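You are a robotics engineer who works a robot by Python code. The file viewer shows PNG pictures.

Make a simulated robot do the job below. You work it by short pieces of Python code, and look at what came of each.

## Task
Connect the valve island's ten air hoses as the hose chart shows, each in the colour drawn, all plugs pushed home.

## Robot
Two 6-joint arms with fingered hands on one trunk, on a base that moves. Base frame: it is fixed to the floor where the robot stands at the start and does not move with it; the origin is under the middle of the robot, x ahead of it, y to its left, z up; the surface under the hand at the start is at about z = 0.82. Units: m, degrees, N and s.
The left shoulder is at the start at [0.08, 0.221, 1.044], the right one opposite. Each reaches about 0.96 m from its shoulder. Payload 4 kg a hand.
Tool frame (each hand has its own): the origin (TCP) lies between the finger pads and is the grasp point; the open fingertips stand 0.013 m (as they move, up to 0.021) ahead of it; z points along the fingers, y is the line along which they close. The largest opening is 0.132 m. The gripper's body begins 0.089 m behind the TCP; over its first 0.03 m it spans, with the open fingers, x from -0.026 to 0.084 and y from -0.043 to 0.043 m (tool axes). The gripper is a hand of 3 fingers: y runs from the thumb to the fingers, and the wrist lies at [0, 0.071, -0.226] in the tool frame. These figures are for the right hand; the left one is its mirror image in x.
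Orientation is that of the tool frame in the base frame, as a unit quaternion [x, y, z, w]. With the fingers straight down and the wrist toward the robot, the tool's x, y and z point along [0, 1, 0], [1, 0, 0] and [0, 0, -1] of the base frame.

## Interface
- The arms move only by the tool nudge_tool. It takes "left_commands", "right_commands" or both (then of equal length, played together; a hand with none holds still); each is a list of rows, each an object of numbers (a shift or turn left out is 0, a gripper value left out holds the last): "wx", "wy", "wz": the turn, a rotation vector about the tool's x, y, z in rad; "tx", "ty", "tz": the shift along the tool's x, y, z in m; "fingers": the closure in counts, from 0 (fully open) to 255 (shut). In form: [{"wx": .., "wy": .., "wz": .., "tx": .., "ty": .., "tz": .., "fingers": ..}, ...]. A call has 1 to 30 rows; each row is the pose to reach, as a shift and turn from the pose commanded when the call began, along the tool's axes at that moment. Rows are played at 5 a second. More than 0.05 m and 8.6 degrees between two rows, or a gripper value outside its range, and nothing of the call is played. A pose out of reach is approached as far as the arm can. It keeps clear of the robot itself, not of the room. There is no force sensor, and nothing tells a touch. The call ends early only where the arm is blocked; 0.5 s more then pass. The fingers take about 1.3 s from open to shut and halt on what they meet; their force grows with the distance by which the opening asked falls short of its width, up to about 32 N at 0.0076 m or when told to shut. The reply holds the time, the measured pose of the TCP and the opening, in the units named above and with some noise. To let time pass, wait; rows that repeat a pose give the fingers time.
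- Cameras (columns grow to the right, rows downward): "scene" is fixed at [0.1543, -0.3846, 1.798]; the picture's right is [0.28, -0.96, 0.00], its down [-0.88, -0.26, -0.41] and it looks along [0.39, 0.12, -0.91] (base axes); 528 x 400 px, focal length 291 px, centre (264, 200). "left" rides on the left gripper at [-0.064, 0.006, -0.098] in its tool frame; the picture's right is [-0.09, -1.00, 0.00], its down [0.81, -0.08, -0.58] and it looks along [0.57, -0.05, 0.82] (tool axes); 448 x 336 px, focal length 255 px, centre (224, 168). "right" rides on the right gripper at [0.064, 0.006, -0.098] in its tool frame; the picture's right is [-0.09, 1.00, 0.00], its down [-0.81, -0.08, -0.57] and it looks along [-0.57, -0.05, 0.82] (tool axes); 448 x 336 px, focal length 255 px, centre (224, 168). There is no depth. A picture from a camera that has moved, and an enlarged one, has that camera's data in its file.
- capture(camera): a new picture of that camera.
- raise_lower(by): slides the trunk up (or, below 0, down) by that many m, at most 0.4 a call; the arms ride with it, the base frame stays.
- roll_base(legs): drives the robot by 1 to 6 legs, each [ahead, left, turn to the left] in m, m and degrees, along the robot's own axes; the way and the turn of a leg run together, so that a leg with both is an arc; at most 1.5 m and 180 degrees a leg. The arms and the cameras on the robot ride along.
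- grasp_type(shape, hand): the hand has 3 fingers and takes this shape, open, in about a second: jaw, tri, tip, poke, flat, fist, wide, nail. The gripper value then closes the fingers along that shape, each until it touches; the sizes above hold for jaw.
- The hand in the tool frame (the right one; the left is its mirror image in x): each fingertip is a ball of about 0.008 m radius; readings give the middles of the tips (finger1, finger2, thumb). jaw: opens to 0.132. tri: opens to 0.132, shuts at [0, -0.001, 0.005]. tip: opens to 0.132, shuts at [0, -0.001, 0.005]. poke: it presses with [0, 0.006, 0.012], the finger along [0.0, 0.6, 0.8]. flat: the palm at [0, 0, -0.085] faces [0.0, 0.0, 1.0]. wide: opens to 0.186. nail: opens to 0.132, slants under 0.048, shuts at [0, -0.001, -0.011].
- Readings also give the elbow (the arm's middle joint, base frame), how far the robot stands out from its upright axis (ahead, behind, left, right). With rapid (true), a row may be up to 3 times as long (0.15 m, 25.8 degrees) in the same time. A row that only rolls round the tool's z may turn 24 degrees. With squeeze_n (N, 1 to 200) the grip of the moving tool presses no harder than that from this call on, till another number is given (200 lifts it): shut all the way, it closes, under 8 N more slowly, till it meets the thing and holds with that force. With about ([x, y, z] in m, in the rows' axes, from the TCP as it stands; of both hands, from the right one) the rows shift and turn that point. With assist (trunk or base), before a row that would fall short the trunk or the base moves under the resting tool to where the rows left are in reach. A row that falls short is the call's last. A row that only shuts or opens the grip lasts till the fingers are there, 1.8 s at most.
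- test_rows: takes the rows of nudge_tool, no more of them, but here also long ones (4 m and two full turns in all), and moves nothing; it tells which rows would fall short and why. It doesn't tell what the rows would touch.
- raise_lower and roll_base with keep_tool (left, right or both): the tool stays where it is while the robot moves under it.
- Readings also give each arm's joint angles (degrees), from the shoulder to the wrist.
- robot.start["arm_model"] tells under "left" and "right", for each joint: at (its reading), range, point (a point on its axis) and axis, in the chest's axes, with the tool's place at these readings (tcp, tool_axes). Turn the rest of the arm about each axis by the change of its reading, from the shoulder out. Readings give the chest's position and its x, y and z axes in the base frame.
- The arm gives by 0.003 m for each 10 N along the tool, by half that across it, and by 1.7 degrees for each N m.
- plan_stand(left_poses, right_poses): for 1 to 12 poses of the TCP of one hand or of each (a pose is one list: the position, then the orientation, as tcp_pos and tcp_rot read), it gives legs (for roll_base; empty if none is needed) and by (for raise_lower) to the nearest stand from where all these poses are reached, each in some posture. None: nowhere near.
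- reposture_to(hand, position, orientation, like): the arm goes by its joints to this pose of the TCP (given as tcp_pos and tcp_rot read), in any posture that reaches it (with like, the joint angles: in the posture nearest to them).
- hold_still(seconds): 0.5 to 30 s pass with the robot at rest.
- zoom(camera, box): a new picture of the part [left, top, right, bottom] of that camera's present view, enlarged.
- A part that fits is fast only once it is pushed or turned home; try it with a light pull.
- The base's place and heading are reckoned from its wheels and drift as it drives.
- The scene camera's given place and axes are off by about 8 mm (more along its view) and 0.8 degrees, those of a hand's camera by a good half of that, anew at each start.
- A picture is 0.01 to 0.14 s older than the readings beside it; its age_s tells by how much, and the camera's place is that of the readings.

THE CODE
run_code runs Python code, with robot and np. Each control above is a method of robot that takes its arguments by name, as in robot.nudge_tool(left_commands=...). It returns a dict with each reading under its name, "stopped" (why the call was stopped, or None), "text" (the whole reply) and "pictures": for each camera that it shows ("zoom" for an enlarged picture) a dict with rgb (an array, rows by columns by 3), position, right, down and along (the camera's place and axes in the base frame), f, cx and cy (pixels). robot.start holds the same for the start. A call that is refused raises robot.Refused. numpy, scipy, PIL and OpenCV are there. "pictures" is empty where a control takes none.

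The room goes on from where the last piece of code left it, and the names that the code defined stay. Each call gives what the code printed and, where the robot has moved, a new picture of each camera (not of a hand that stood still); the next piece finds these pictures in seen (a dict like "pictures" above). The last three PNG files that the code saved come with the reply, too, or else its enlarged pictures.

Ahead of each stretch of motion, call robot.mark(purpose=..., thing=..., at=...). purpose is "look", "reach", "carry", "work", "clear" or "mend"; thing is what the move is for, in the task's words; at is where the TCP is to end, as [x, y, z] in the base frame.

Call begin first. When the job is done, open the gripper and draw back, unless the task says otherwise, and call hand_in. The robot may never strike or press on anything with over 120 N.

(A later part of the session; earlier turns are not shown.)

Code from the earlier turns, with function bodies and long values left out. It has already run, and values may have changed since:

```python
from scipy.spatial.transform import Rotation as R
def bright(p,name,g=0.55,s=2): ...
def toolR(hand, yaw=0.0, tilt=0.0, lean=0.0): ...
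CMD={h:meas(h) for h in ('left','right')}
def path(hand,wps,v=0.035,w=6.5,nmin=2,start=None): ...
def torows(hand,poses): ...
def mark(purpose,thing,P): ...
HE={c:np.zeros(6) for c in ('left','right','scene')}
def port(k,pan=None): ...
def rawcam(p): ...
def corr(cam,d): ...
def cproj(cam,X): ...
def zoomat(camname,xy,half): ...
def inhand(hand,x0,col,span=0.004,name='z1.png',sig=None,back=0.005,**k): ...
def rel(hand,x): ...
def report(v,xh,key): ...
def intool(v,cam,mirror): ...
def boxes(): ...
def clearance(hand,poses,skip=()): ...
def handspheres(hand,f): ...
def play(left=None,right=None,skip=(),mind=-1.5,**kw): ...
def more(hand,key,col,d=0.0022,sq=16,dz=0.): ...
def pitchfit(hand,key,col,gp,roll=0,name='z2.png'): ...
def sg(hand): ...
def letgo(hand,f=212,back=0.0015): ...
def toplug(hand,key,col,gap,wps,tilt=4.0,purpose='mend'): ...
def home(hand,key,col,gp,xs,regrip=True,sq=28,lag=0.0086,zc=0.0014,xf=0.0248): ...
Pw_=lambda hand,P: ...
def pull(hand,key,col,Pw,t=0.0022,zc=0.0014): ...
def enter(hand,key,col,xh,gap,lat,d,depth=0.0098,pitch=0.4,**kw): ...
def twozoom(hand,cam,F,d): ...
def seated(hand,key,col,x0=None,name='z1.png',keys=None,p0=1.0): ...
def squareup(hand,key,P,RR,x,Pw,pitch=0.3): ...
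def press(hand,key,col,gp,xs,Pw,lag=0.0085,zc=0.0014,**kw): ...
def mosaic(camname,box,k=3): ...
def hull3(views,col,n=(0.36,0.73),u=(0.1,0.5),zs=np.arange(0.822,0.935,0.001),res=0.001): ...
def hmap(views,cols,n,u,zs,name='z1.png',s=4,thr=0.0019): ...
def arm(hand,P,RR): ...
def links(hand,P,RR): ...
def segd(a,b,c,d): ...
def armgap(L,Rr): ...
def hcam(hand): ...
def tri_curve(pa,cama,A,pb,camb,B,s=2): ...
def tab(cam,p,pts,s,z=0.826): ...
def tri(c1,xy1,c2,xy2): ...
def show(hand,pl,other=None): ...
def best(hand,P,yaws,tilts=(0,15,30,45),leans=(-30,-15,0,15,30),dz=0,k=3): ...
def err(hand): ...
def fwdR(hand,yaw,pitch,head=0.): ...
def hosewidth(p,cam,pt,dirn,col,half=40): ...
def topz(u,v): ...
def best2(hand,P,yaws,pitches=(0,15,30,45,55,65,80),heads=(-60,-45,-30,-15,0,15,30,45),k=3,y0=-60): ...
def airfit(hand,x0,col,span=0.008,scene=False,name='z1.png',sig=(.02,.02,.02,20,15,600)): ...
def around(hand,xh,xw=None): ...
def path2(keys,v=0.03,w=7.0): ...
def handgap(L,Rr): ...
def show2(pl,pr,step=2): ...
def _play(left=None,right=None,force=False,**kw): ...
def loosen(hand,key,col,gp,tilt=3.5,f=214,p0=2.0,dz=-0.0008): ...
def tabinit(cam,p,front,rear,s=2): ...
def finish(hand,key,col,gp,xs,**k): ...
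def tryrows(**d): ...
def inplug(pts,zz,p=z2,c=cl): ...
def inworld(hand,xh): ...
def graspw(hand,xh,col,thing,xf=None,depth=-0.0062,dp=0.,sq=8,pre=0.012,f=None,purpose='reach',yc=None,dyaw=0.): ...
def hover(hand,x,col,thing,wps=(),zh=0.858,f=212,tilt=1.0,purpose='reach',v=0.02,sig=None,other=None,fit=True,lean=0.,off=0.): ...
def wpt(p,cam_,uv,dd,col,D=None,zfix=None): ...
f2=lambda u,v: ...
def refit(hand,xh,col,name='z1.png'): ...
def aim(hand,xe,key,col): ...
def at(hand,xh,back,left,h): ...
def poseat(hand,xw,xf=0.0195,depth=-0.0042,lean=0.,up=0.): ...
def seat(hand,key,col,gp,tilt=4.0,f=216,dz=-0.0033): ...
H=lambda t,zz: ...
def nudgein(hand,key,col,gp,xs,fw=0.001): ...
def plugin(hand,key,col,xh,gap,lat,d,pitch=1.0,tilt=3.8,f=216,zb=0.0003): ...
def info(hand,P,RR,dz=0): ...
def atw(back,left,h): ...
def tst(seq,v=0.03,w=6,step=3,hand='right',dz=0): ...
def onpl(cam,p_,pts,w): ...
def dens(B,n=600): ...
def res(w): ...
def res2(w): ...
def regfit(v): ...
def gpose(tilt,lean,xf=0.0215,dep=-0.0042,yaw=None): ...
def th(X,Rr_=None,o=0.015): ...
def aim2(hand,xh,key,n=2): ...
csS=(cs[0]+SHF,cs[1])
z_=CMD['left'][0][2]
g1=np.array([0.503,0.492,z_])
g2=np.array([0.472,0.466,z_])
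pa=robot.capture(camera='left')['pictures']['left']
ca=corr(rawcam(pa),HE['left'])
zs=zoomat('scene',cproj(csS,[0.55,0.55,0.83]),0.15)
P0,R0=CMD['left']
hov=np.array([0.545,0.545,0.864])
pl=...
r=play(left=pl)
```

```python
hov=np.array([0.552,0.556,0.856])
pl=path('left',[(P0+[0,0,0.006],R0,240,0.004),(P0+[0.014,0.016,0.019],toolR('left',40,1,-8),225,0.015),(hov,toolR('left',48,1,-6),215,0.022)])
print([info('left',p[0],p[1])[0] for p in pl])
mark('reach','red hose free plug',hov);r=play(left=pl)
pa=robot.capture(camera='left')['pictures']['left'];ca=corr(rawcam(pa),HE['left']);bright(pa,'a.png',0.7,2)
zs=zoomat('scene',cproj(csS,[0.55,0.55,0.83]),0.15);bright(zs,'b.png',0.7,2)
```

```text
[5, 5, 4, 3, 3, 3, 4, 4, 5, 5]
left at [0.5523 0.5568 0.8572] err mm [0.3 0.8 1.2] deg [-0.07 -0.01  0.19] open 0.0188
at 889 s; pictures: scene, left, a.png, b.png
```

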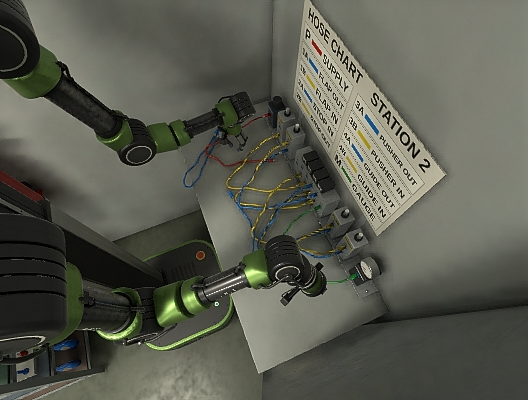

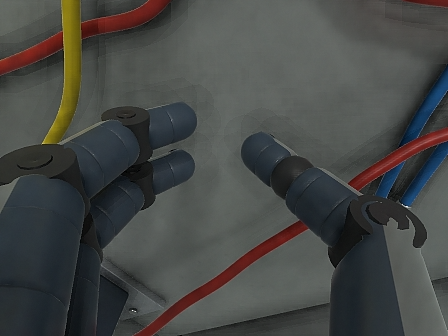

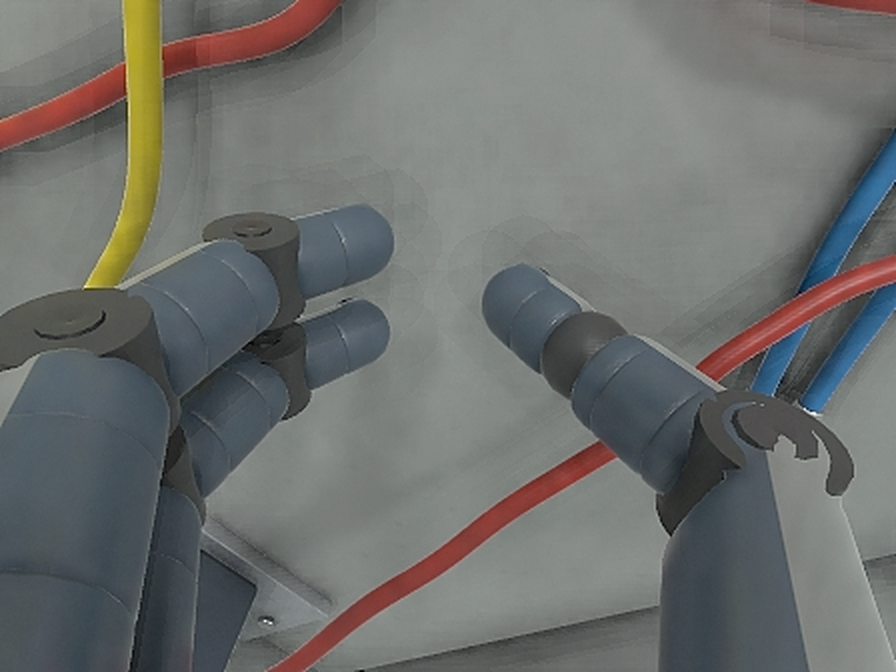

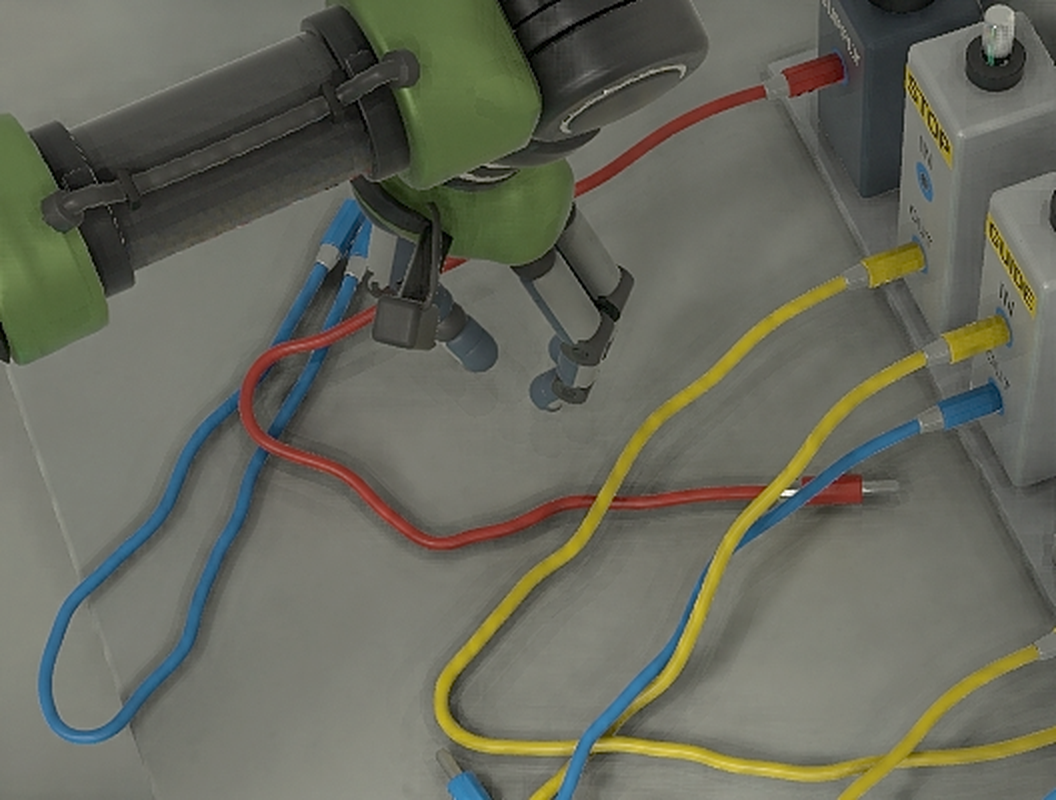

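```python
tab(csS,zs,[(897,488),(862,489),(803,492),(785,493),(700,496),(600,502),(520,525),(440,545),(350,478),(270,445),(247,400),(280,352),(370,312)],2,0.827)
z2=zoomat('scene',cproj(csS,[0.67,0.43,0.84]),0.07);bright(z2,'a.png',0.7,2)
for k in ['GUIDE IN','GUIDE OUT','P','1B']: print(k,port(k).round(4))
```

```text
(897, 488) [0.682 0.447 0.827]
(862, 489) [0.668 0.453 0.827]
(803, 492) [0.644 0.461 0.827]
(785, 493) [0.636 0.464 0.827]
(700, 496) [0.602 0.477 0.827]
(600, 502) [0.561 0.491 0.827]
(520, 525) [0.526 0.494 0.827]
(440, 545) [0.491 0.498 0.827]
(350, 478) [0.467 0.545 0.827]
(270, 445) [0.44  0.575 0.827]
(247, 400) [0.438 0.601 0.827]
(280, 352) [0.46  0.62  0.827]
(370, 312) [0.504 0.625 0.827]
GUIDE IN [0.7272 0.4499 0.9143]
GUIDE OUT [0.7272 0.4499 0.8663]
P [0.7259 0.3699 0.8904]
1B [0.7254 0.3319 0.8664]
at 889 s; pictures: a.png
```

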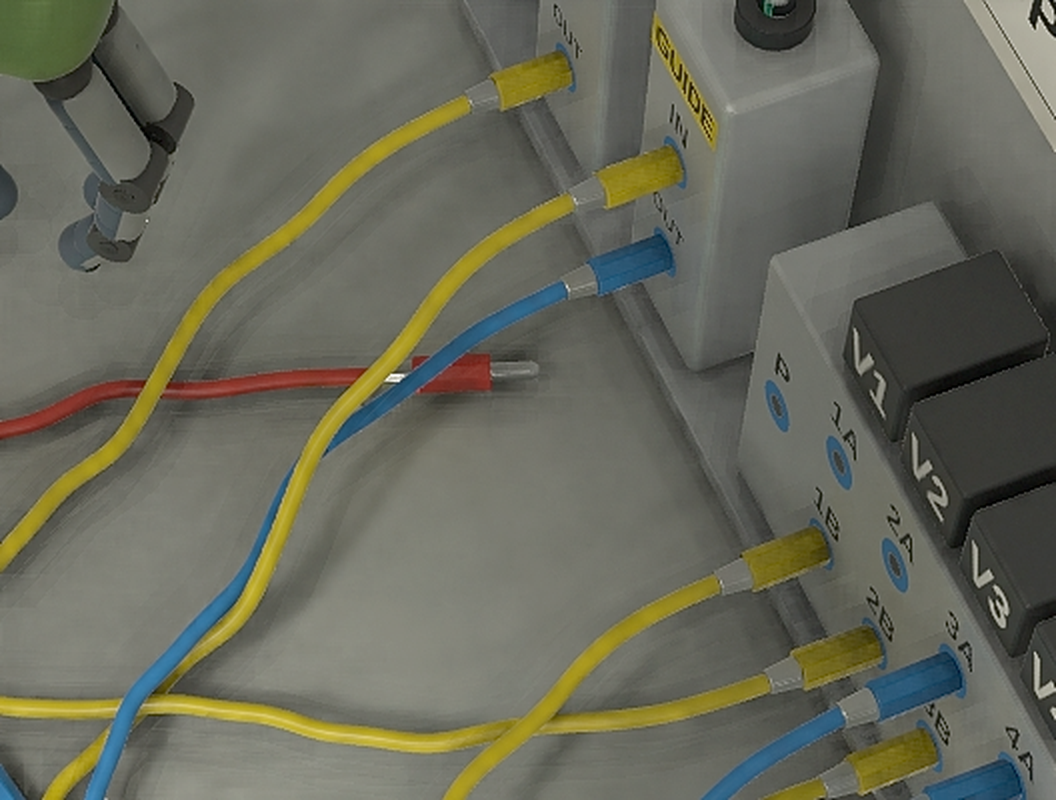

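```python
s=handspheres('left',250);print(s.round(3))
for y in (-19,-40,-60):
    print(y,[info('left',P,toolR('left',y,0,0))[:2] for P in [(0.605,0.476,0.835),(0.605,0.43,0.835),(0.635,0.41,0.835)]])
P0,R0=CMD['left']
hov=np.array([0.600,0.480,0.866])
pl=path('left',[(P0+[0.006,-0.015,0.014],toolR('left',36,1,-5),222,0.015),(hov+[-0.012,0.018,0.008],toolR('left',0,0,-1),228,0.02),(hov,toolR('left',-19,0,0),230,0.02)],w=7.5)
print([info('left',p[0],p[1])[0] for p in pl])
mark('reach','red hose near its free plug',hov);r=play(left=pl)
pb_,cb_=pa,ca
pa=robot.capture(camera='left')['pictures']['left'];ca=corr(rawcam(pa),HE['left']);bright(pa,'a.png',0.7,2)
```

```text
[[ 0.012  0.014  0.005  0.008]
 [ 0.012  0.018 -0.001  0.009]
 [ 0.012  0.022 -0.007  0.009]
 [ 0.012  0.025 -0.013  0.009]
 [ 0.012  0.029 -0.019  0.01 ]
 [ 0.012  0.029 -0.019  0.01 ]
 [ 0.012  0.032 -0.026  0.01 ]
 [ 0.012  0.035 -0.034  0.01 ]
 [ 0.012  0.038 -0.042  0.011]
 [ 0.012  0.041 -0.049  0.012]
 [ 0.012  0.041 -0.049  0.012]
 [ 0.012  0.039 -0.059  0.012]
 [ 0.012  0.038 -0.068  0.012]
 [ 0.012  0.036 -0.078  0.012]
 [ 0.012  0.035 -0.088  0.012]
 [-0.012  0.014  0.005  0.008]
 [-0.012  0.018 -0.001  0.009]
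 [-0.012  0.022 -0.007  0.009]
 [-0.012  0.025 -0.013  0.009]
 [-0.012  0.029 -0.019  0.01 ]
 [-0.012  0.029 -0.019  0.01 ]
 [-0.012  0.032 -0.026  0.01 ]
 [-0.012  0.035 -0.034  0.01 ]
 [-0.012  0.038 -0.042  0.011]
 [-0.012  0.041 -0.049  0.012]
 [-0.012  0.041 -0.049  0.012]
 [-0.012  0.039 -0.059  0.012]
 [-0.012  0.038 -0.068  0.012]
 [-0.012  0.036 -0.078  0.012]
 [-0.012  0.035 -0.088  0.012]
 [ 0.    -0.014  0.005  0.008]
 [ 0.    -0.018 -0.001  0.009]
 [ 0.    -0.022 -0.007  0.009]
 [ 0.    -0.025 -0.013  0.009]
 [ 0.    -0.029 -0.019  0.01 ]
 [ 0.    -0.029 -0.019  0.01 ]
 [ 0.    -0.032 -0.026  0.01 ]
 [ 0.    -0.035 -0.034  0.01 ]
 [ 0.    -0.038 -0.042  0.011]
 [ 0.    -0.041 -0.049  0.012]
 [ 0.    -0.041 -0.049  0.012]
 [ 0.    -0.039 -0.059  0.012]
 [ 0.    -0.038 -0.068  0.012]
 [ 0.    -0.036 -0.078  0.012]
 [ 0.    -0.035 -0.088  0.012]
 [ 0.    -0.02  -0.113  0.026]
 [ 0.     0.    -0.113  0.026]
 [ 0.     0.02  -0.113  0.026]
 [ 0.     0.    -0.145  0.034]
 [ 0.     0.026 -0.172  0.04 ]
 [ 0.     0.071 -0.226  0.056]
 [ 0.033  0.    -0.124  0.012]
 [-0.064  0.006 -0.108  0.021]
 [-0.04   0.006 -0.125  0.015]]
-19 [(36, [-8.0, 9.0, 75.0, -40.0, -79.0, -94.0]), (33, [-14.0, 10.0, 73.0, -40.0, -82.0, -89.0]), (34, [-16.0, 16.0, 65.0, -40.0, -81.0, -87.0])]
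-40 [(50, [-7.0, 5.0, 80.0, -36.0, -65.0, -113.0]), (46, [-13.0, 6.0, 78.0, -38.0, -69.0, -107.0]), (46, [-15.0, 12.0, 71.0, -39.0, -69.0, -105.0])]
-60 [(37, [-5.0, 2.0, 83.0, -27.0, -54.0, -135.0]), (44, [-11.0, 3.0, 82.0, -30.0, -57.0, -128.0]), (46, [-13.0, 9.0, 75.0, -32.0, -57.0, -126.0])]
[5, 6, 8, 10, 13, 16, 19, 23, 27, 30, 32]
left at [0.5988 0.4809 0.866 ] err mm [-1.2  0.9  0. ] deg [-0.    0.   -0.05] open 0.0134
at 891 s; pictures: scene, left, a.png
```

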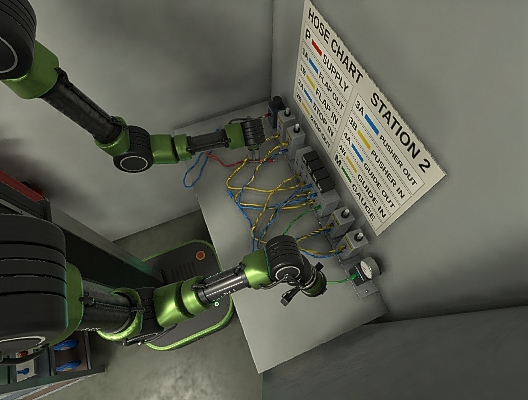

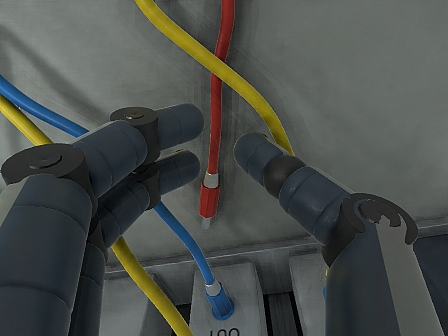

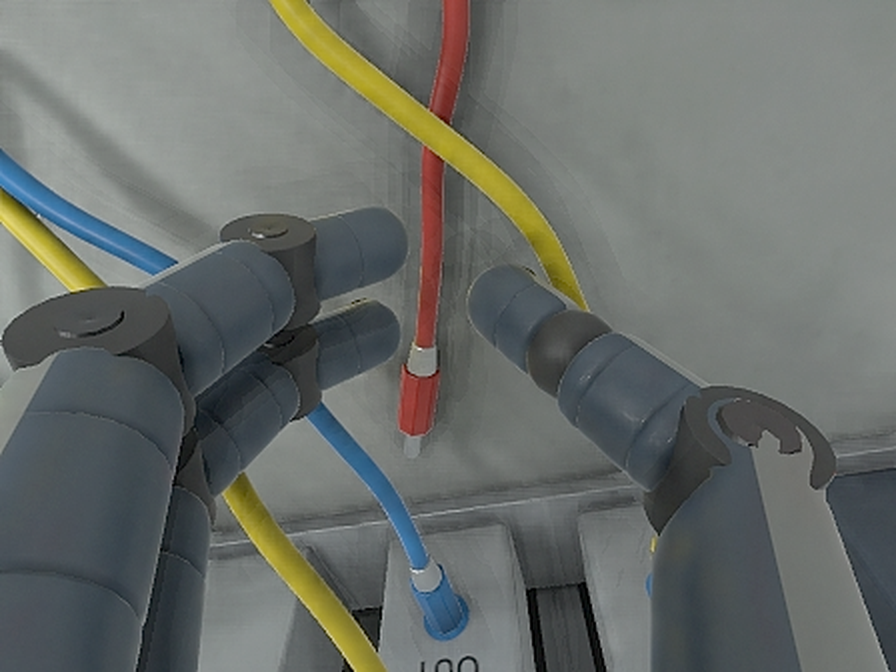

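```python
xh=inhand('left',rel('left',np.r_[0.668,0.453,0.827,-19,0,0]),'red',span=0.008,sig=[.02,.02,.004,20,2,600]);xw=inworld('left',xh);print(xw)
print('GUIDE OUT');A=tri_curve(pa,ca,[(420,565),(403,520),(370,470),(325,420),(160,265),(80,225),(10,170)],z2,csS,[(565,290),(500,320),(440,365),(380,410),(335,440),(290,490),(255,565),(200,630),(150,685),(110,760)])
print('GUIDE IN');B=tri_curve(pa,ca,[(370,665),(320,605),(270,545),(240,490),(85,280),(10,210)],z2,csS,[(572,203),(500,243),(440,295),(390,360),(330,425),(290,510),(260,590),(215,645),(165,690)])
print('STOP OUT');C=tri_curve(pa,ca,[(570,295),(540,230),(490,175),(435,133),(350,70),(290,10)],z2,csS,[(468,103),(400,140),(330,195),(280,240),(215,292),(170,360),(125,440),(60,490),(5,560)])
tab(ca,pa,[(425,340),(430,280),(433,200),(440,100),(455,20)],2,0.824)
```

```text
plug [ 0.0736 -0.0025 -0.038 ] yaw -2.2 pitch 0.9 roll -16 n [123, 38, 28] med res 0.25 score 0.9
[  0.6675   0.4545   0.828  -21.2881   0.9397 -15.7737]
GUIDE OUT
(420, 565) [0.6923 0.4503 0.8668] 3.5
(403, 520) [0.6769 0.4502 0.8618] 0.0
(370, 470) [0.6551 0.4464 0.8588] 0.2
(325, 420) [0.6336 0.4402 0.8571] 0.2
(160, 265) [0.5807 0.4189 0.8524] 0.1
(80, 225) [0.5675 0.4059 0.8511] 0.2
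(10, 170) [0.5535 0.3971 0.8485] 0.3
GUIDE IN
(370, 665) [0.6681 0.4483 0.9069] 0.0
(320, 605) [0.6481 0.4428 0.902 ] 0.0
(270, 545) [0.6324 0.4361 0.8959] 0.1
(240, 490) [0.6214 0.432  0.8888] 0.2
(85, 280) [0.5768 0.4074 0.8614] 0.1
(10, 210) [0.5607 0.3926 0.8507] 0.0
STOP OUT
(570, 295) [0.6141 0.5124 0.85  ] 0.2
(540, 230) [0.5969 0.508  0.8459] 0.1
(490, 175) [0.5818 0.499  0.8439] 0.2
(435, 133) [0.5697 0.4892 0.844 ] 0.0
(350, 70) [0.5537 0.4752 0.8424] 0.0
(290, 10) [0.5408 0.4667 0.8395] 0.2
(425, 340) [0.636 0.467 0.824]
(430, 280) [0.615 0.475 0.824]
(433, 200) [0.591 0.482 0.824]
(440, 100) [0.567 0.491 0.824]
(455, 20) [0.552 0.498 0.824]
at 891 s; pictures: z1.png
```

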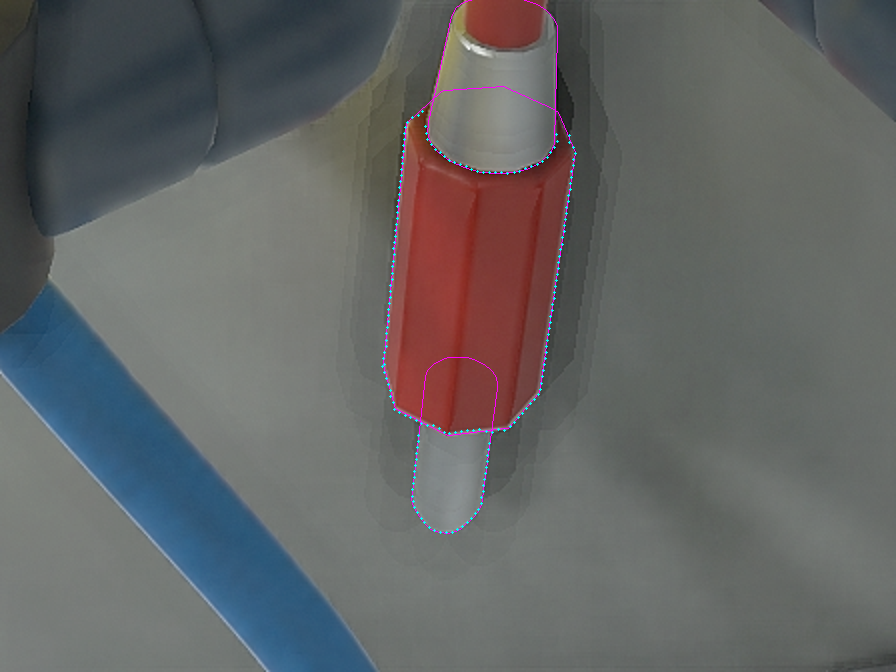

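```python
e=err('left');Rd=toolR('left',-18,0,0);g=np.array([0.607,0.4772,0.8346])-e
pl=path('left',[(g+[-0.002,0.0,0.014],Rd,236,0.012),(g+[0,0,0.004],Rd,236,0.008),(g,Rd,236,0.005)])+[(g,Rd,255)]*2
mark('reach','red hose near its free plug',g);r=play(left=pl,squeeze_n=16)
pa=robot.capture(camera='left')['pictures']['left'];ca=corr(rawcam(pa),HE['left']);bright(pa,'a.png',0.7,2)
print(r['left_fingertips'])
```

```text
left at [0.6092 0.4765 0.8344] err mm [ 1.   0.2 -0.2] deg [ 0.03 -0.11 -0.22] open 0.0
[[-0.0117, 0.0065, 0.0063], [0.0123, 0.0068, 0.0066], [0.0, -0.0118, 0.0051]]
at 895 s; pictures: scene, left, a.png
```

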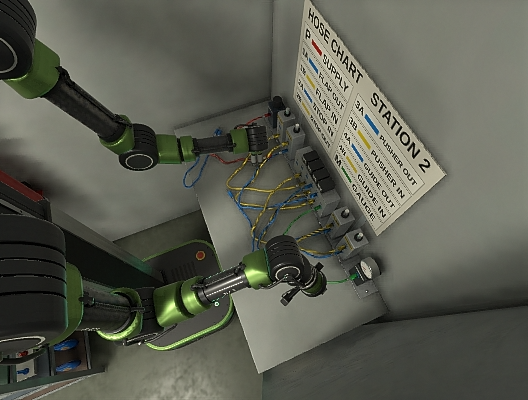

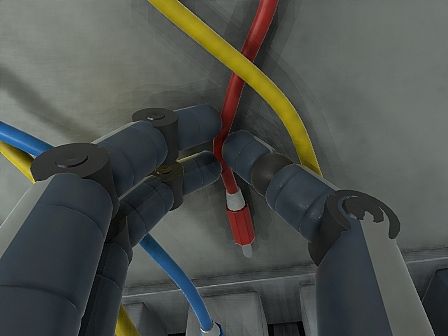

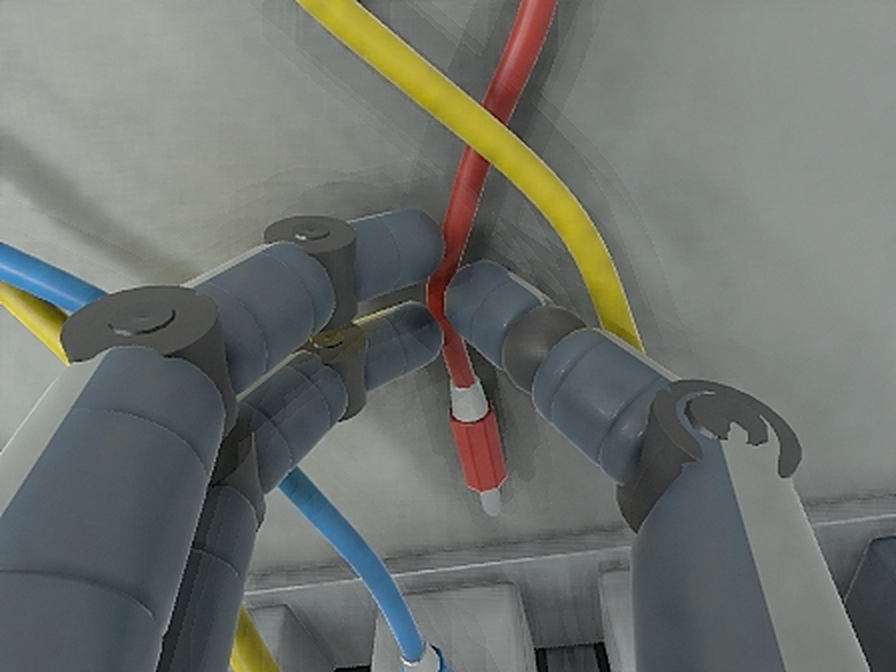

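```python
P0,R0=CMD['left'];z_=P0[2]+0.0003
g1=np.array([0.607,0.463,z_]);g2=np.array([0.611,0.433,z_])
pl=path('left',[(g1,toolR('left',-45,0,0),255,0.008),(g2,toolR('left',-66,0,0),255,0.008)],w=6)
print([info('left',p[0],p[1])[0] for p in pl])
mark('carry','red hose free plug out from under the GUIDE arches',g2);r=play(left=pl)
pa=robot.capture(camera='left')['pictures']['left'];ca=corr(rawcam(pa),HE['left']);bright(pa,'a.png',0.7,2)
zs=zoomat('scene',cproj(csS,[0.58,0.5,0.83]),0.15);bright(zs,'b.png',0.7,2)
print(r['left_fingertips'])
```

```text
[38, 40, 44, 47, 51, 52, 47, 42, 38, 36]
left at [0.6099 0.4341 0.8346] err mm [-1.1  1.1 -0.3] deg [ 0.23 -0.03  0.18] open 0.0
[[-0.0117, 0.0065, 0.0063], [0.0126, 0.0048, 0.0061], [-0.0005, -0.0102, 0.0049]]
at 897 s; pictures: scene, left, a.png, b.png
```

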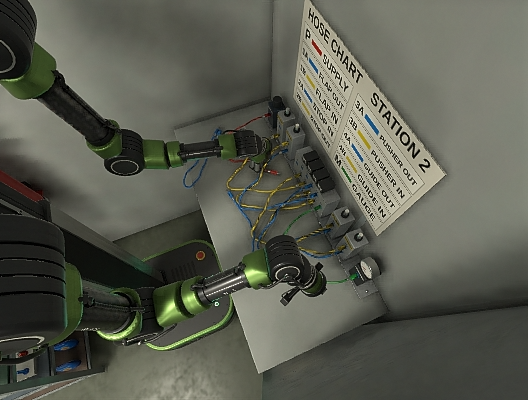

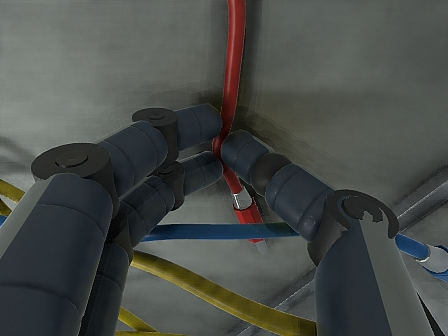

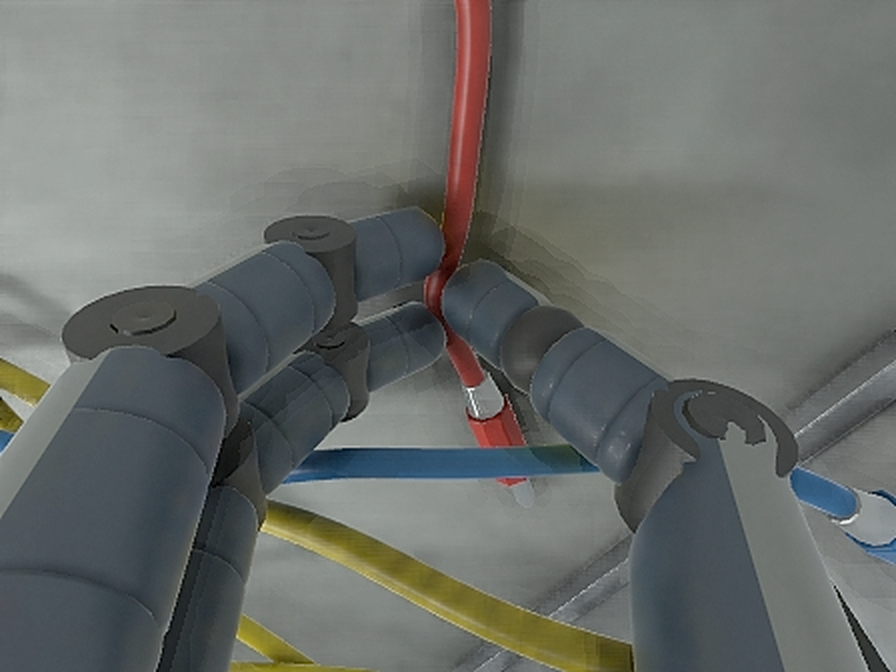

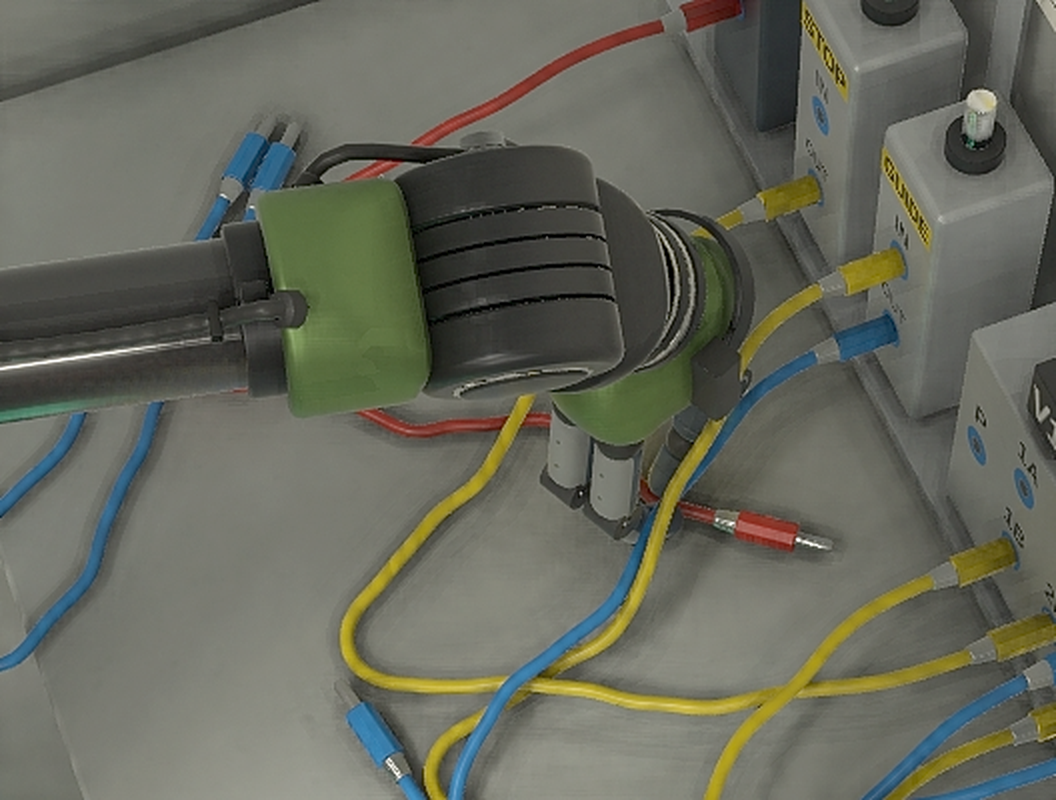

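```python
P0,R0=CMD['left']
g=P0+[0.003,-0.004,0.0005];Rg=toolR('left',-58,0,0)
mark('clear','red hose',g)
r=play(left=[(P0+[0.001,-0.001,0],toolR('left',-64,0,0),250),(P0+[0.002,-0.003,0.0003],toolR('left',-60,0,0),243),(g,Rg,236),(g,Rg,230)])
pa=robot.capture(camera='left')['pictures']['left'];ca=corr(rawcam(pa),HE['left']);bright(pa,'a.png',0.7,2)
zs=zoomat('scene',cproj(csS,[0.58,0.5,0.83]),0.15);bright(zs,'b.png',0.7,2)
print(r['left_fingertips'])
```

```text
left at [0.6135 0.4282 0.8349] err mm [-0.5 -0.8 -0.5] deg [ 0.    0.   -0.06] open 0.0142
[[-0.012, 0.0108, 0.0033], [0.012, 0.0108, 0.0035], [0.0002, -0.0073, 0.0011]]
at 899 s; pictures: scene, left, a.png, b.png
```

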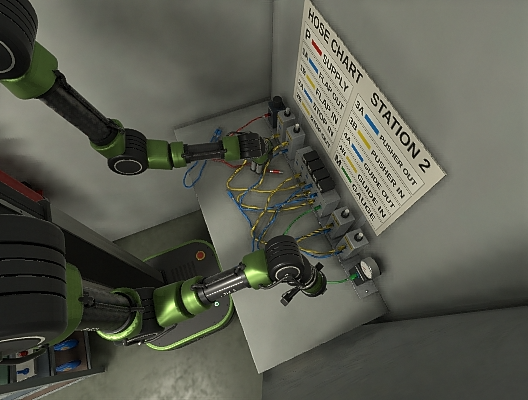

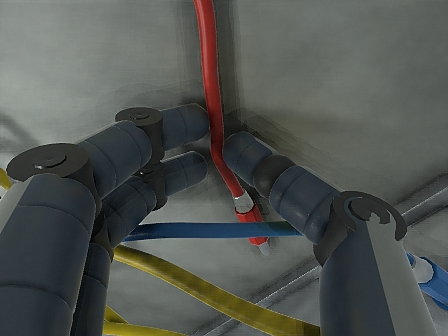

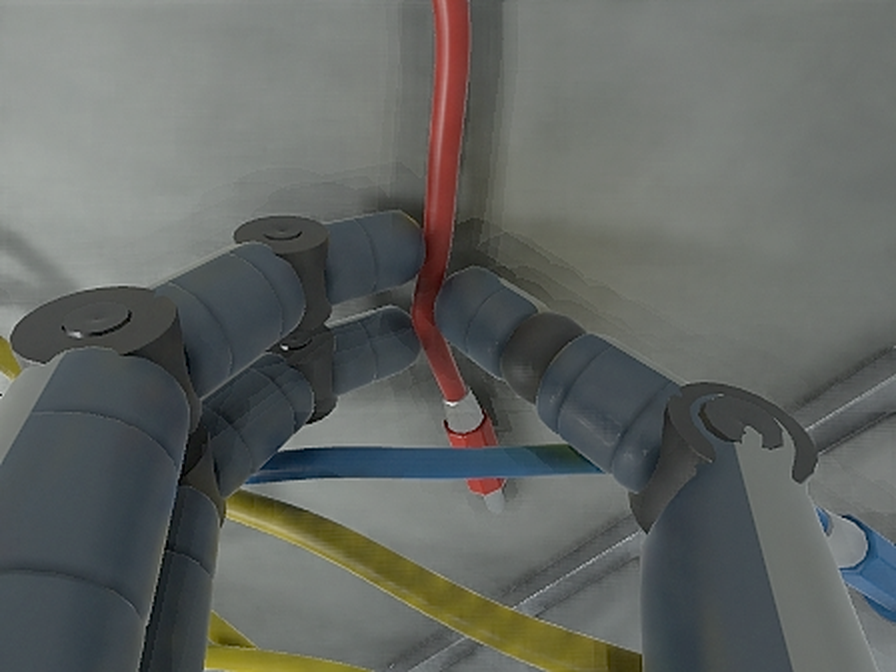

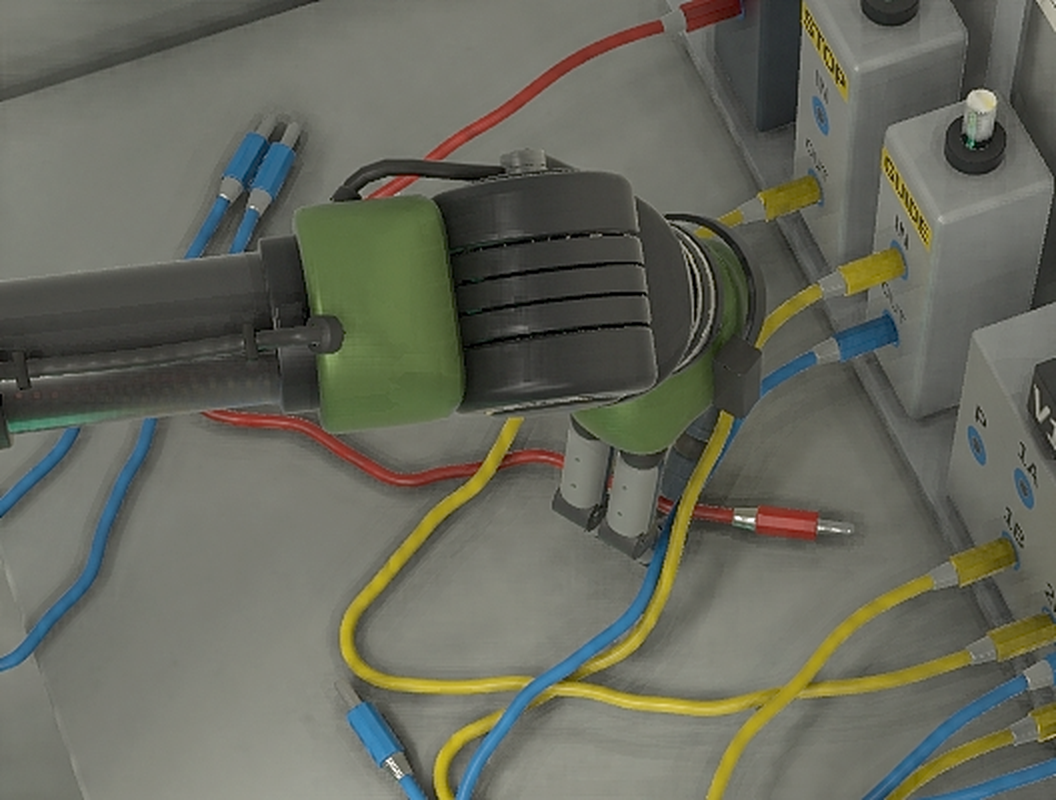

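```python
P0,R0=CMD['left']
hov=np.array([0.640,0.395,0.925])
pl=path('left',[(P0+[0,0,0.008],R0,228,0.005),(P0+[-0.004,0.008,0.04],toolR('left',-55,0,0),226,0.018),(np.array([0.612,0.432,0.918]),toolR('left',-48,0,0),220,0.02),(hov,toolR('left',-35,1,0),214,0.018)])
mark('reach','red hose free plug',hov);r=play(left=pl)
pa=robot.capture(camera='left')['pictures']['left'];ca=corr(rawcam(pa),HE['left']);bright(pa,'a.png',0.7,2)
zs=zoomat('scene',cproj(csS,[0.58,0.5,0.83]),0.15);bright(zs,'b.png',0.7,2)
```

```text
left at [0.6383 0.3946 0.9245] err mm [-1.7 -0.4 -0.5] deg [ 0.2   0.19 -0.11] open 0.0197
at 902 s; pictures: scene, left, a.png, b.png
```

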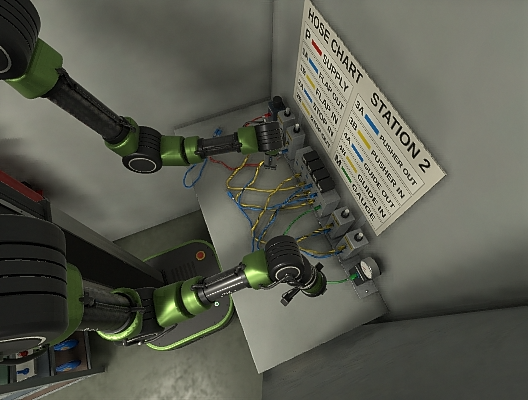

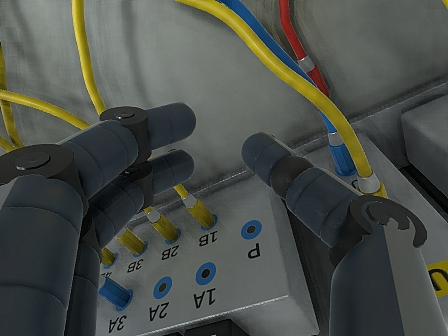

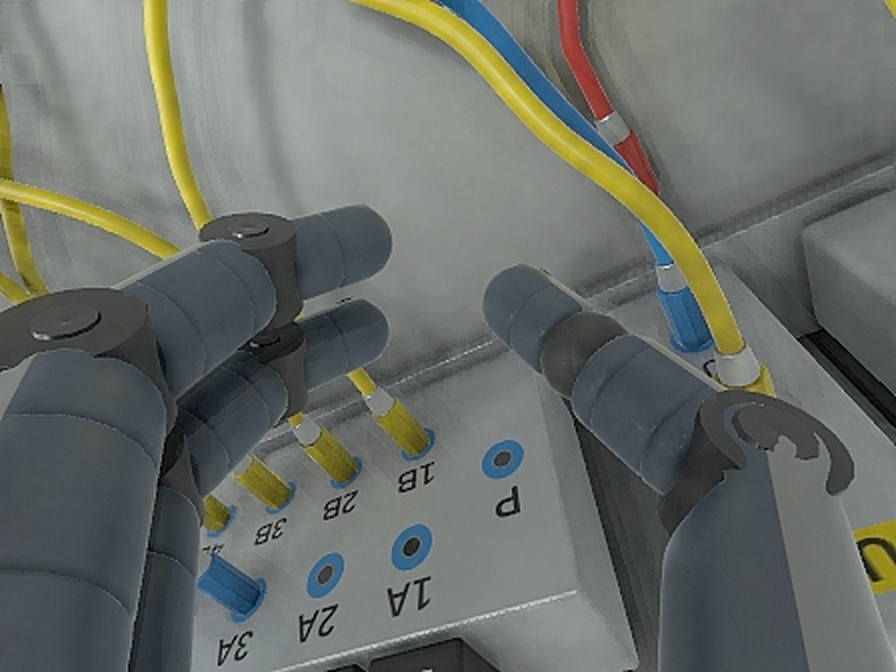

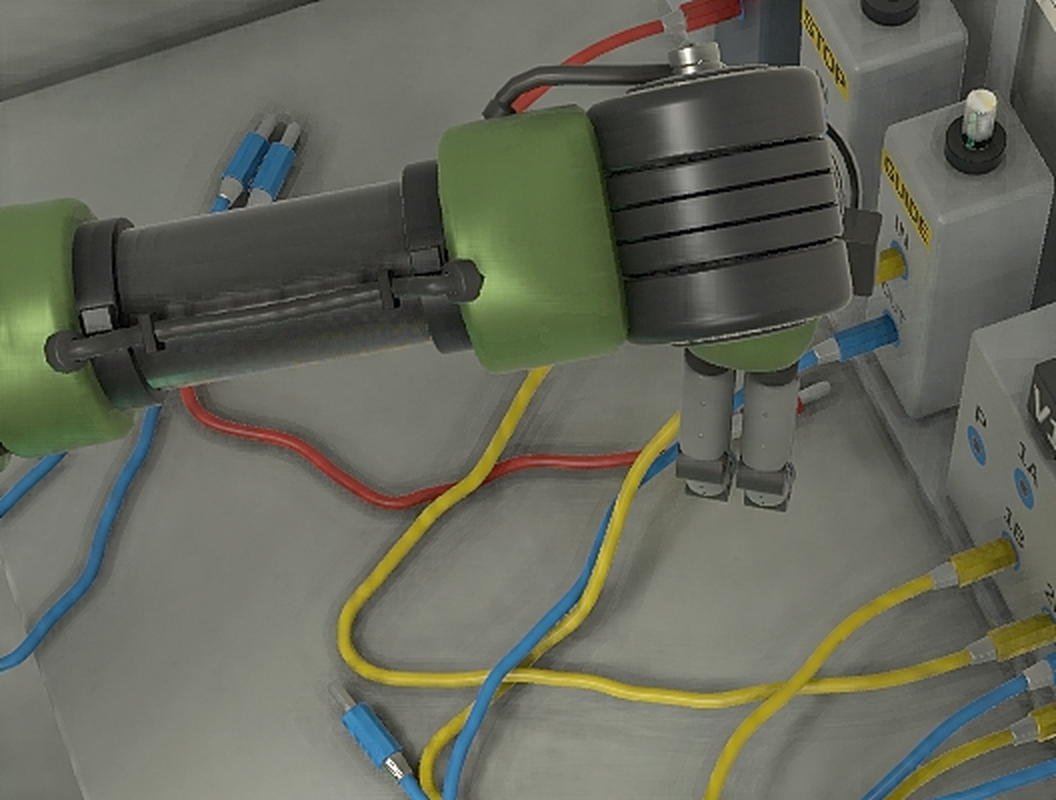

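```python
tab(csS,zs,[(828,388),(803,402),(640,458),(580,462),(520,463),(450,490),(400,502),(370,494),(330,468),(290,442),(220,425),(188,395)],2,0.825)
tab(ca,pa,[(568,10),(575,55),(600,105),(620,140),(648,185)],2,0.826)
print('STOP OUT',);tab(csS,zs,[(535,385),(490,465),(430,515),(380,575),(347,630)],2,0.83)
for dz in (-0.08,-0.05,-0.02,0,0.03):
    print(dz,'pinch',[ (lambda i:i and i[:2])(info('right',(0.505,0.49,0.835),toolR('right',y,0,0),dz)) for y in (-35,-15)],'pick',(lambda i:i and i[0])(info('right',(0.63,0.395,0.835),toolR('right',-25,0,0),dz)),
      'P',(lambda i:i and i[:2])(info('right',port('P')+[-0.024,0,0.005],toolR('right',3,4,0),dz)),'1A',(lambda i:i and i[0])(info('right',port('1A')+[-0.024,0,0.005],toolR('right',3,4,0),dz)),'B1',(lambda i:i and i[:2])(info('right',(0.452,0.35,0.835),toolR('right',95,0,0),dz)))
```

```text
(828, 388) [0.703 0.457 0.825]
(803, 402) [0.69  0.455 0.825]
(640, 458) [0.613 0.456 0.825]
(580, 462) [0.589 0.465 0.825]
(520, 463) [0.564 0.474 0.825]
(450, 490) [0.532 0.473 0.825]
(400, 502) [0.51  0.476 0.825]
(370, 494) [0.499 0.485 0.825]
(330, 468) [0.488 0.504 0.825]
(290, 442) [0.476 0.524 0.825]
(220, 425) [0.451 0.544 0.825]
(188, 395) [0.443 0.564 0.825]
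(568, 10) [0.616 0.456 0.826]
(575, 55) [0.629 0.453 0.826]
(600, 105) [0.648 0.455 0.826]
(620, 140) [0.663 0.457 0.826]
(648, 185) [0.685 0.461 0.826]
STOP OUT
(535, 385) [0.584 0.506 0.83 ]
(490, 465) [0.551 0.475 0.83 ]
(430, 515) [0.519 0.462 0.83 ]
(380, 575) [0.489 0.443 0.83 ]
(347, 630) [0.467 0.423 0.83 ]
-0.08 pinch [None, None] pick None P None 1A 10 B1 (43, [-54.0, 1.0, 98.0, -31.0, -72.0, -129.0])
-0.05 pinch [None, None] pick None P None 1A 17 B1 (46, [-54.0, 1.0, 93.0, -31.0, -68.0, -126.0])
-0.02 pinch [None, None] pick None P None 1A None B1 (49, [-54.0, 1.0, 87.0, -33.0, -64.0, -123.0])
0 pinch [None, None] pick None P None 1A None B1 (51, [-54.0, 2.0, 83.0, -34.0, -61.0, -121.0])
0.03 pinch [None, None] pick None P None 1A None B1 (53, [-54.0, 3.0, 77.0, -35.0, -57.0, -117.0])
at 902 s; pictures: none, as the robot has not moved
```

```python
print([ (j.get('range')) for j in robot.start['arm_model']['left']['joints']] if 'joints' in robot.start['arm_model']['left'] else robot.start['arm_model']['left'])
f_=lambda i:i and i[:2]
for y in (60,75,90,105,120,135,150,165,180,-165,-120,-100,-90):
    print(y,[f_(info('left',(0.50,0.485,0.835),toolR('left',y,0,0),dz)) for dz in (0,0.08)])
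for dz in (-0.1,-0.14,-0.18,-0.22):
    print(dz,'pinch',[f_(info('right',(0.505,0.48,0.835),toolR('right',y,0,0),dz)) for y in (-30,-10)],'pick',f_(info('right',(0.64,0.385,0.835),toolR('right',-17,0,0),dz)),'P',f_(info('right',port('P')+[-0.024,0,0.005],toolR('right',3,4,0),dz)))
```

```text
{'at': [-12.69, 36.91, 0.0, 53.59, 8.98, -100.97, 11.17], 'range': [[-107.0, 107.0], [-66.0, 124.0], [0.0, 0.0], [2.0, 147.0], [-164.0, 164.0], [-115.0, 115.0], [-172.0, 172.0]], 'point': [[0.0763, 0.2213, 0.1039], [0.0766, 0.2213, 0.0003], [0.1428, 0.2064, -0.0894], [0.3268, 0.1651, -0.2759], [0.434, 0.1409, -0.3125], [0.6609, 0.0899, -0.3097], [0.6464, 0.0822, -0.3778]], 'axis': [[-0.0033, 0.0004, 1.0], [-0.2196, -0.9756, -0.0003], [0.0, 0.0, 0.0], [-0.2196, -0.9756, -0.0003], [-0.9755, 0.2196, -0.0121], [-0.2188, -0.9633, 0.1558], [0.2077, 0.11, 0.972]], 'slides': [False, False, False, False, False, False, False], 'tcp': [0.7044, 0.061, -0.5403], 'tool_axes': [[0.0299, 0.9925, -0.1187], [0.8825, 0.0296, 0.4694], [0.4693, -0.1188, -0.875]]}
60 [(-5, [-3.0, 5.0, 80.0, -19.0, -120.0, -31.0]), (10, [-3.0, 10.0, 59.0, -17.0, -105.0, -26.0])]
75 [(-8, [-1.0, 6.0, 78.0, -11.0, -123.0, -17.0]), (7, [-1.0, 11.0, 58.0, -9.0, -108.0, -14.0])]
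90 [(-9, [2.0, 6.0, 78.0, -1.0, -124.0, -2.0]), (6, [2.0, 11.0, 57.0, -1.0, -109.0, -2.0])]
105 [(-9, [4.0, 6.0, 78.0, 8.0, -124.0, 13.0]), (7, [4.0, 11.0, 58.0, 7.0, -108.0, 11.0])]
120 [(-6, [7.0, 5.0, 79.0, 17.0, -121.0, 27.0]), (9, [7.0, 10.0, 59.0, 15.0, -106.0, 23.0])]
135 [(-2, [9.0, 4.0, 81.0, 25.0, -117.0, 41.0]), (12, [9.0, 8.0, 61.0, 23.0, -103.0, 34.0])]
150 [(4, [11.0, 2.0, 83.0, 31.0, -111.0, 54.0]), (17, [11.0, 6.0, 64.0, 29.0, -98.0, 46.0])]
165 [(11, [13.0, -1.0, 86.0, 36.0, -104.0, 65.0]), (23, [13.0, 4.0, 67.0, 35.0, -92.0, 57.0])]
180 [(20, [14.0, -3.0, 89.0, 39.0, -95.0, 77.0]), (31, [14.0, 1.0, 70.0, 39.0, -84.0, 68.0])]
-165 [(29, [14.0, -6.0, 92.0, 40.0, -86.0, 88.0]), (40, [14.0, -2.0, 74.0, 42.0, -75.0, 79.0])]
-120 [(42, [10.0, -13.0, 99.0, 30.0, -56.0, 130.0]), (51, [10.0, -10.0, 81.0, 36.0, -45.0, 121.0])]
-100 [(13, [5.0, -15.0, 100.0, 13.0, -47.0, 159.0]), (18, [5.0, -11.0, 83.0, 18.0, -34.0, 154.0])]
-90 [(-4, [3.0, -15.0, 100.0, 2.0, -45.0, 176.0]), (-3, [3.0, -12.0, 83.0, 3.0, -31.0, 175.0])]
-0.1 pinch [None, (6, [-55.0, 52.0, 21.0, -17.0, -109.0, -25.0])] pick None P None
-0.14 pinch [(-8, [-53.0, 48.0, 35.0, -5.0, -123.0, -8.0]), (-6, [-55.0, 46.0, 39.0, -18.0, -121.0, -29.0])] pick None P (9, [-38.0, 55.0, 32.0, -36.0, -106.0, -58.0])
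-0.18 pinch [(-16, [-53.0, 46.0, 45.0, -6.0, -131.0, -10.0]), (-14, [-55.0, 44.0, 49.0, -20.0, -129.0, -33.0])] pick (-4, [-40.0, 53.0, 33.0, -24.0, -119.0, -39.0]) P (2, [-38.0, 54.0, 41.0, -37.0, -113.0, -63.0])
-0.22 pinch [(-23, [-53.0, 46.0, 52.0, -7.0, -138.0, -11.0]), (-20, [-55.0, 44.0, 55.0, -22.0, -135.0, -36.0])] pick (-11, [-40.0, 51.0, 43.0, -26.0, -126.0, -43.0]) P (-3, [-38.0, 54.0, 47.0, -39.0, -118.0, -68.0])
at 902 s; pictures: none, as the robot has not moved
```

```python
def fw(yaw,a,tilt=0,lean=0): return R.from_euler('y',-a,degrees=True).as_matrix()@toolR('left',yaw,tilt,lean)
hov=np.array([0.508,0.481,0.862])
wps=[(np.array([0.61,0.41,0.935]),fw(5,6),216),(np.array([0.575,0.435,0.935]),fw(55,18),220),(np.array([0.55,0.455,0.925]),fw(100,22),224),(np.array([0.525,0.473,0.90]),fw(138,15),226),(hov,fw(156,5),228)]
pl=path('left',wps,w=7.8)
print(len(pl),[info('left',p[0],p[1])[0] for p in pl],clearance('left',pl),tryrows(left=pl).splitlines()[0])
```

```text
27 [29, 26, 21, 17, 13, 8, 5, 3, 0, -2, -4, -5, -6, -7, -8, -8, -7, -5, -4, -4, -3, -1, 1, 2, 4, 6, 7] {} left hand would fall short: row 10, 11, 12, 13, 14, 15, 16, 17, 18, 19, 20, 21, 22, 23, 24, 25, 26, 27 (row 10: joint 5 at its end (1 is at the shoulder); short by 0.006 m and 6.0 degrees; another posture of the arm reaches the last pose; with assist the robot looks for a place from which the rows are in reach)
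at 902 s; pictures: scene
```

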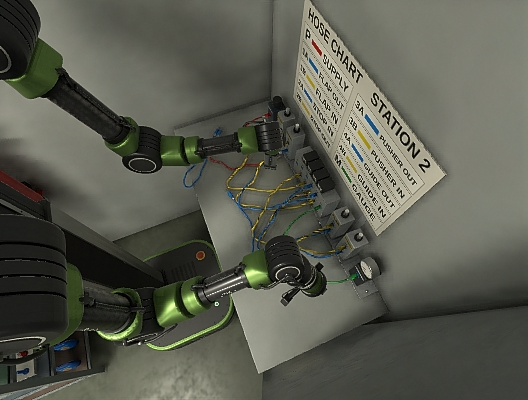

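```python
wps=[(np.array([0.615,0.41,0.93]),fw(5,12),216),(np.array([0.585,0.44,0.925]),fw(55,32),220),(np.array([0.555,0.465,0.905]),fw(100,36),224),(np.array([0.528,0.477,0.885]),fw(140,22),226),(hov,fw(157,6),228)]
pl=path('left',wps,w=7.8)
print(len(pl),[info('left',p[0],p[1])[0] for p in pl],clearance('left',pl),tryrows(left=pl).splitlines()[0])
# nearest hoses
H=np.vstack([dens(A[1:]),dens(B),dens(C),dens(np.array([(0.50,0.60,0.834),(0.527,0.61,0.845),(0.554,0.612,0.854),(0.586,0.614,0.867)]))]) if False else None
def hoseclear(hand,pl,curves):
    out=[]
    for cv in curves:
        cv=np.array(cv);t=np.linspace(0,len(cv)-1,80);D=np.stack([np.interp(t,np.arange(len(cv)),cv[:,i]) for i in range(3)],1);b=[]
        for P,RR,f in pl:
            s=handspheres(hand,f);Cc=s[:,:3]@RR.T+P;b.append((np.linalg.norm(Cc[:,None]-D[None],axis=2)-s[:,3:4]-0.003).min())
        out.append((round(min(b)*1e3,1),int(np.argmin(b))))
    return out
GO,GI,SO=A.copy(),np.vstack([[0.692,0.45,0.914],B]),np.vstack([[0.692,0.53,0.866],[0.65,0.525,0.858],C,[0.515,0.455,0.833],[0.489,0.443,0.828],[0.467,0.423,0.826]])
print(hoseclear('left',pl,[GO,GI,SO]))
```

```text
28 [30, 27, 24, 20, 17, 13, 11, 10, 9, 8, 8, 8, 9, 9, 9, 10, 11, 13, 14, 13, 11, 11, 11, 11, 10, 9, 8, 8] {} left hand would fall short: row 26, 27, 28 (row 26: joint 5 at its end (1 is at the shoulder); short by 0.008 m and 326.0 degrees; another posture of the arm reaches the last pose; with assist the robot looks for a place from which the rows are in reach)
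[(np.float64(55.8), 10), (np.float64(21.2), 3), (np.float64(18.0), 27)]
at 902 s; pictures: scene
```

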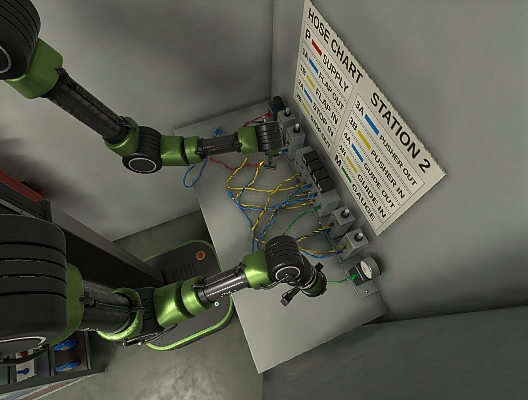

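```python
_torows0=torows
def torows(hand,poses):
    rows=_torows0(hand,poses);prev=np.zeros(3)
    for r_ in rows:
        w=np.array([r_['wx'],r_['wy'],r_['wz']]);a=np.linalg.norm(w)
        if a>1e-6:
            w2=w*(a-2*np.pi)/a
            if np.linalg.norm(w2-prev)<np.linalg.norm(w-prev): w=w2
        r_['wx'],r_['wy'],r_['wz']=map(float,w);prev=w
    return rows
t=tryrows(left=pl).splitlines()[0];print(t)
if t.startswith('every'):
    mark('mend','bend in the red hose',hov);r=play(left=pl)
    pa=robot.capture(camera='left')['pictures']['left'];ca=corr(rawcam(pa),HE['left']);bright(pa,'a.png',0.7,2)
    zs=zoomat('scene',cproj(csS,[0.58,0.5,0.83]),0.15);bright(zs,'b.png',0.7,2)
```

```text
every row is in reach
left at [0.5074 0.4811 0.8621] err mm [-0.6  0.1  0.1] deg [-0.14 -0.06 -0.14] open 0.0144
at 908 s; pictures: scene, left, a.png, b.png
```

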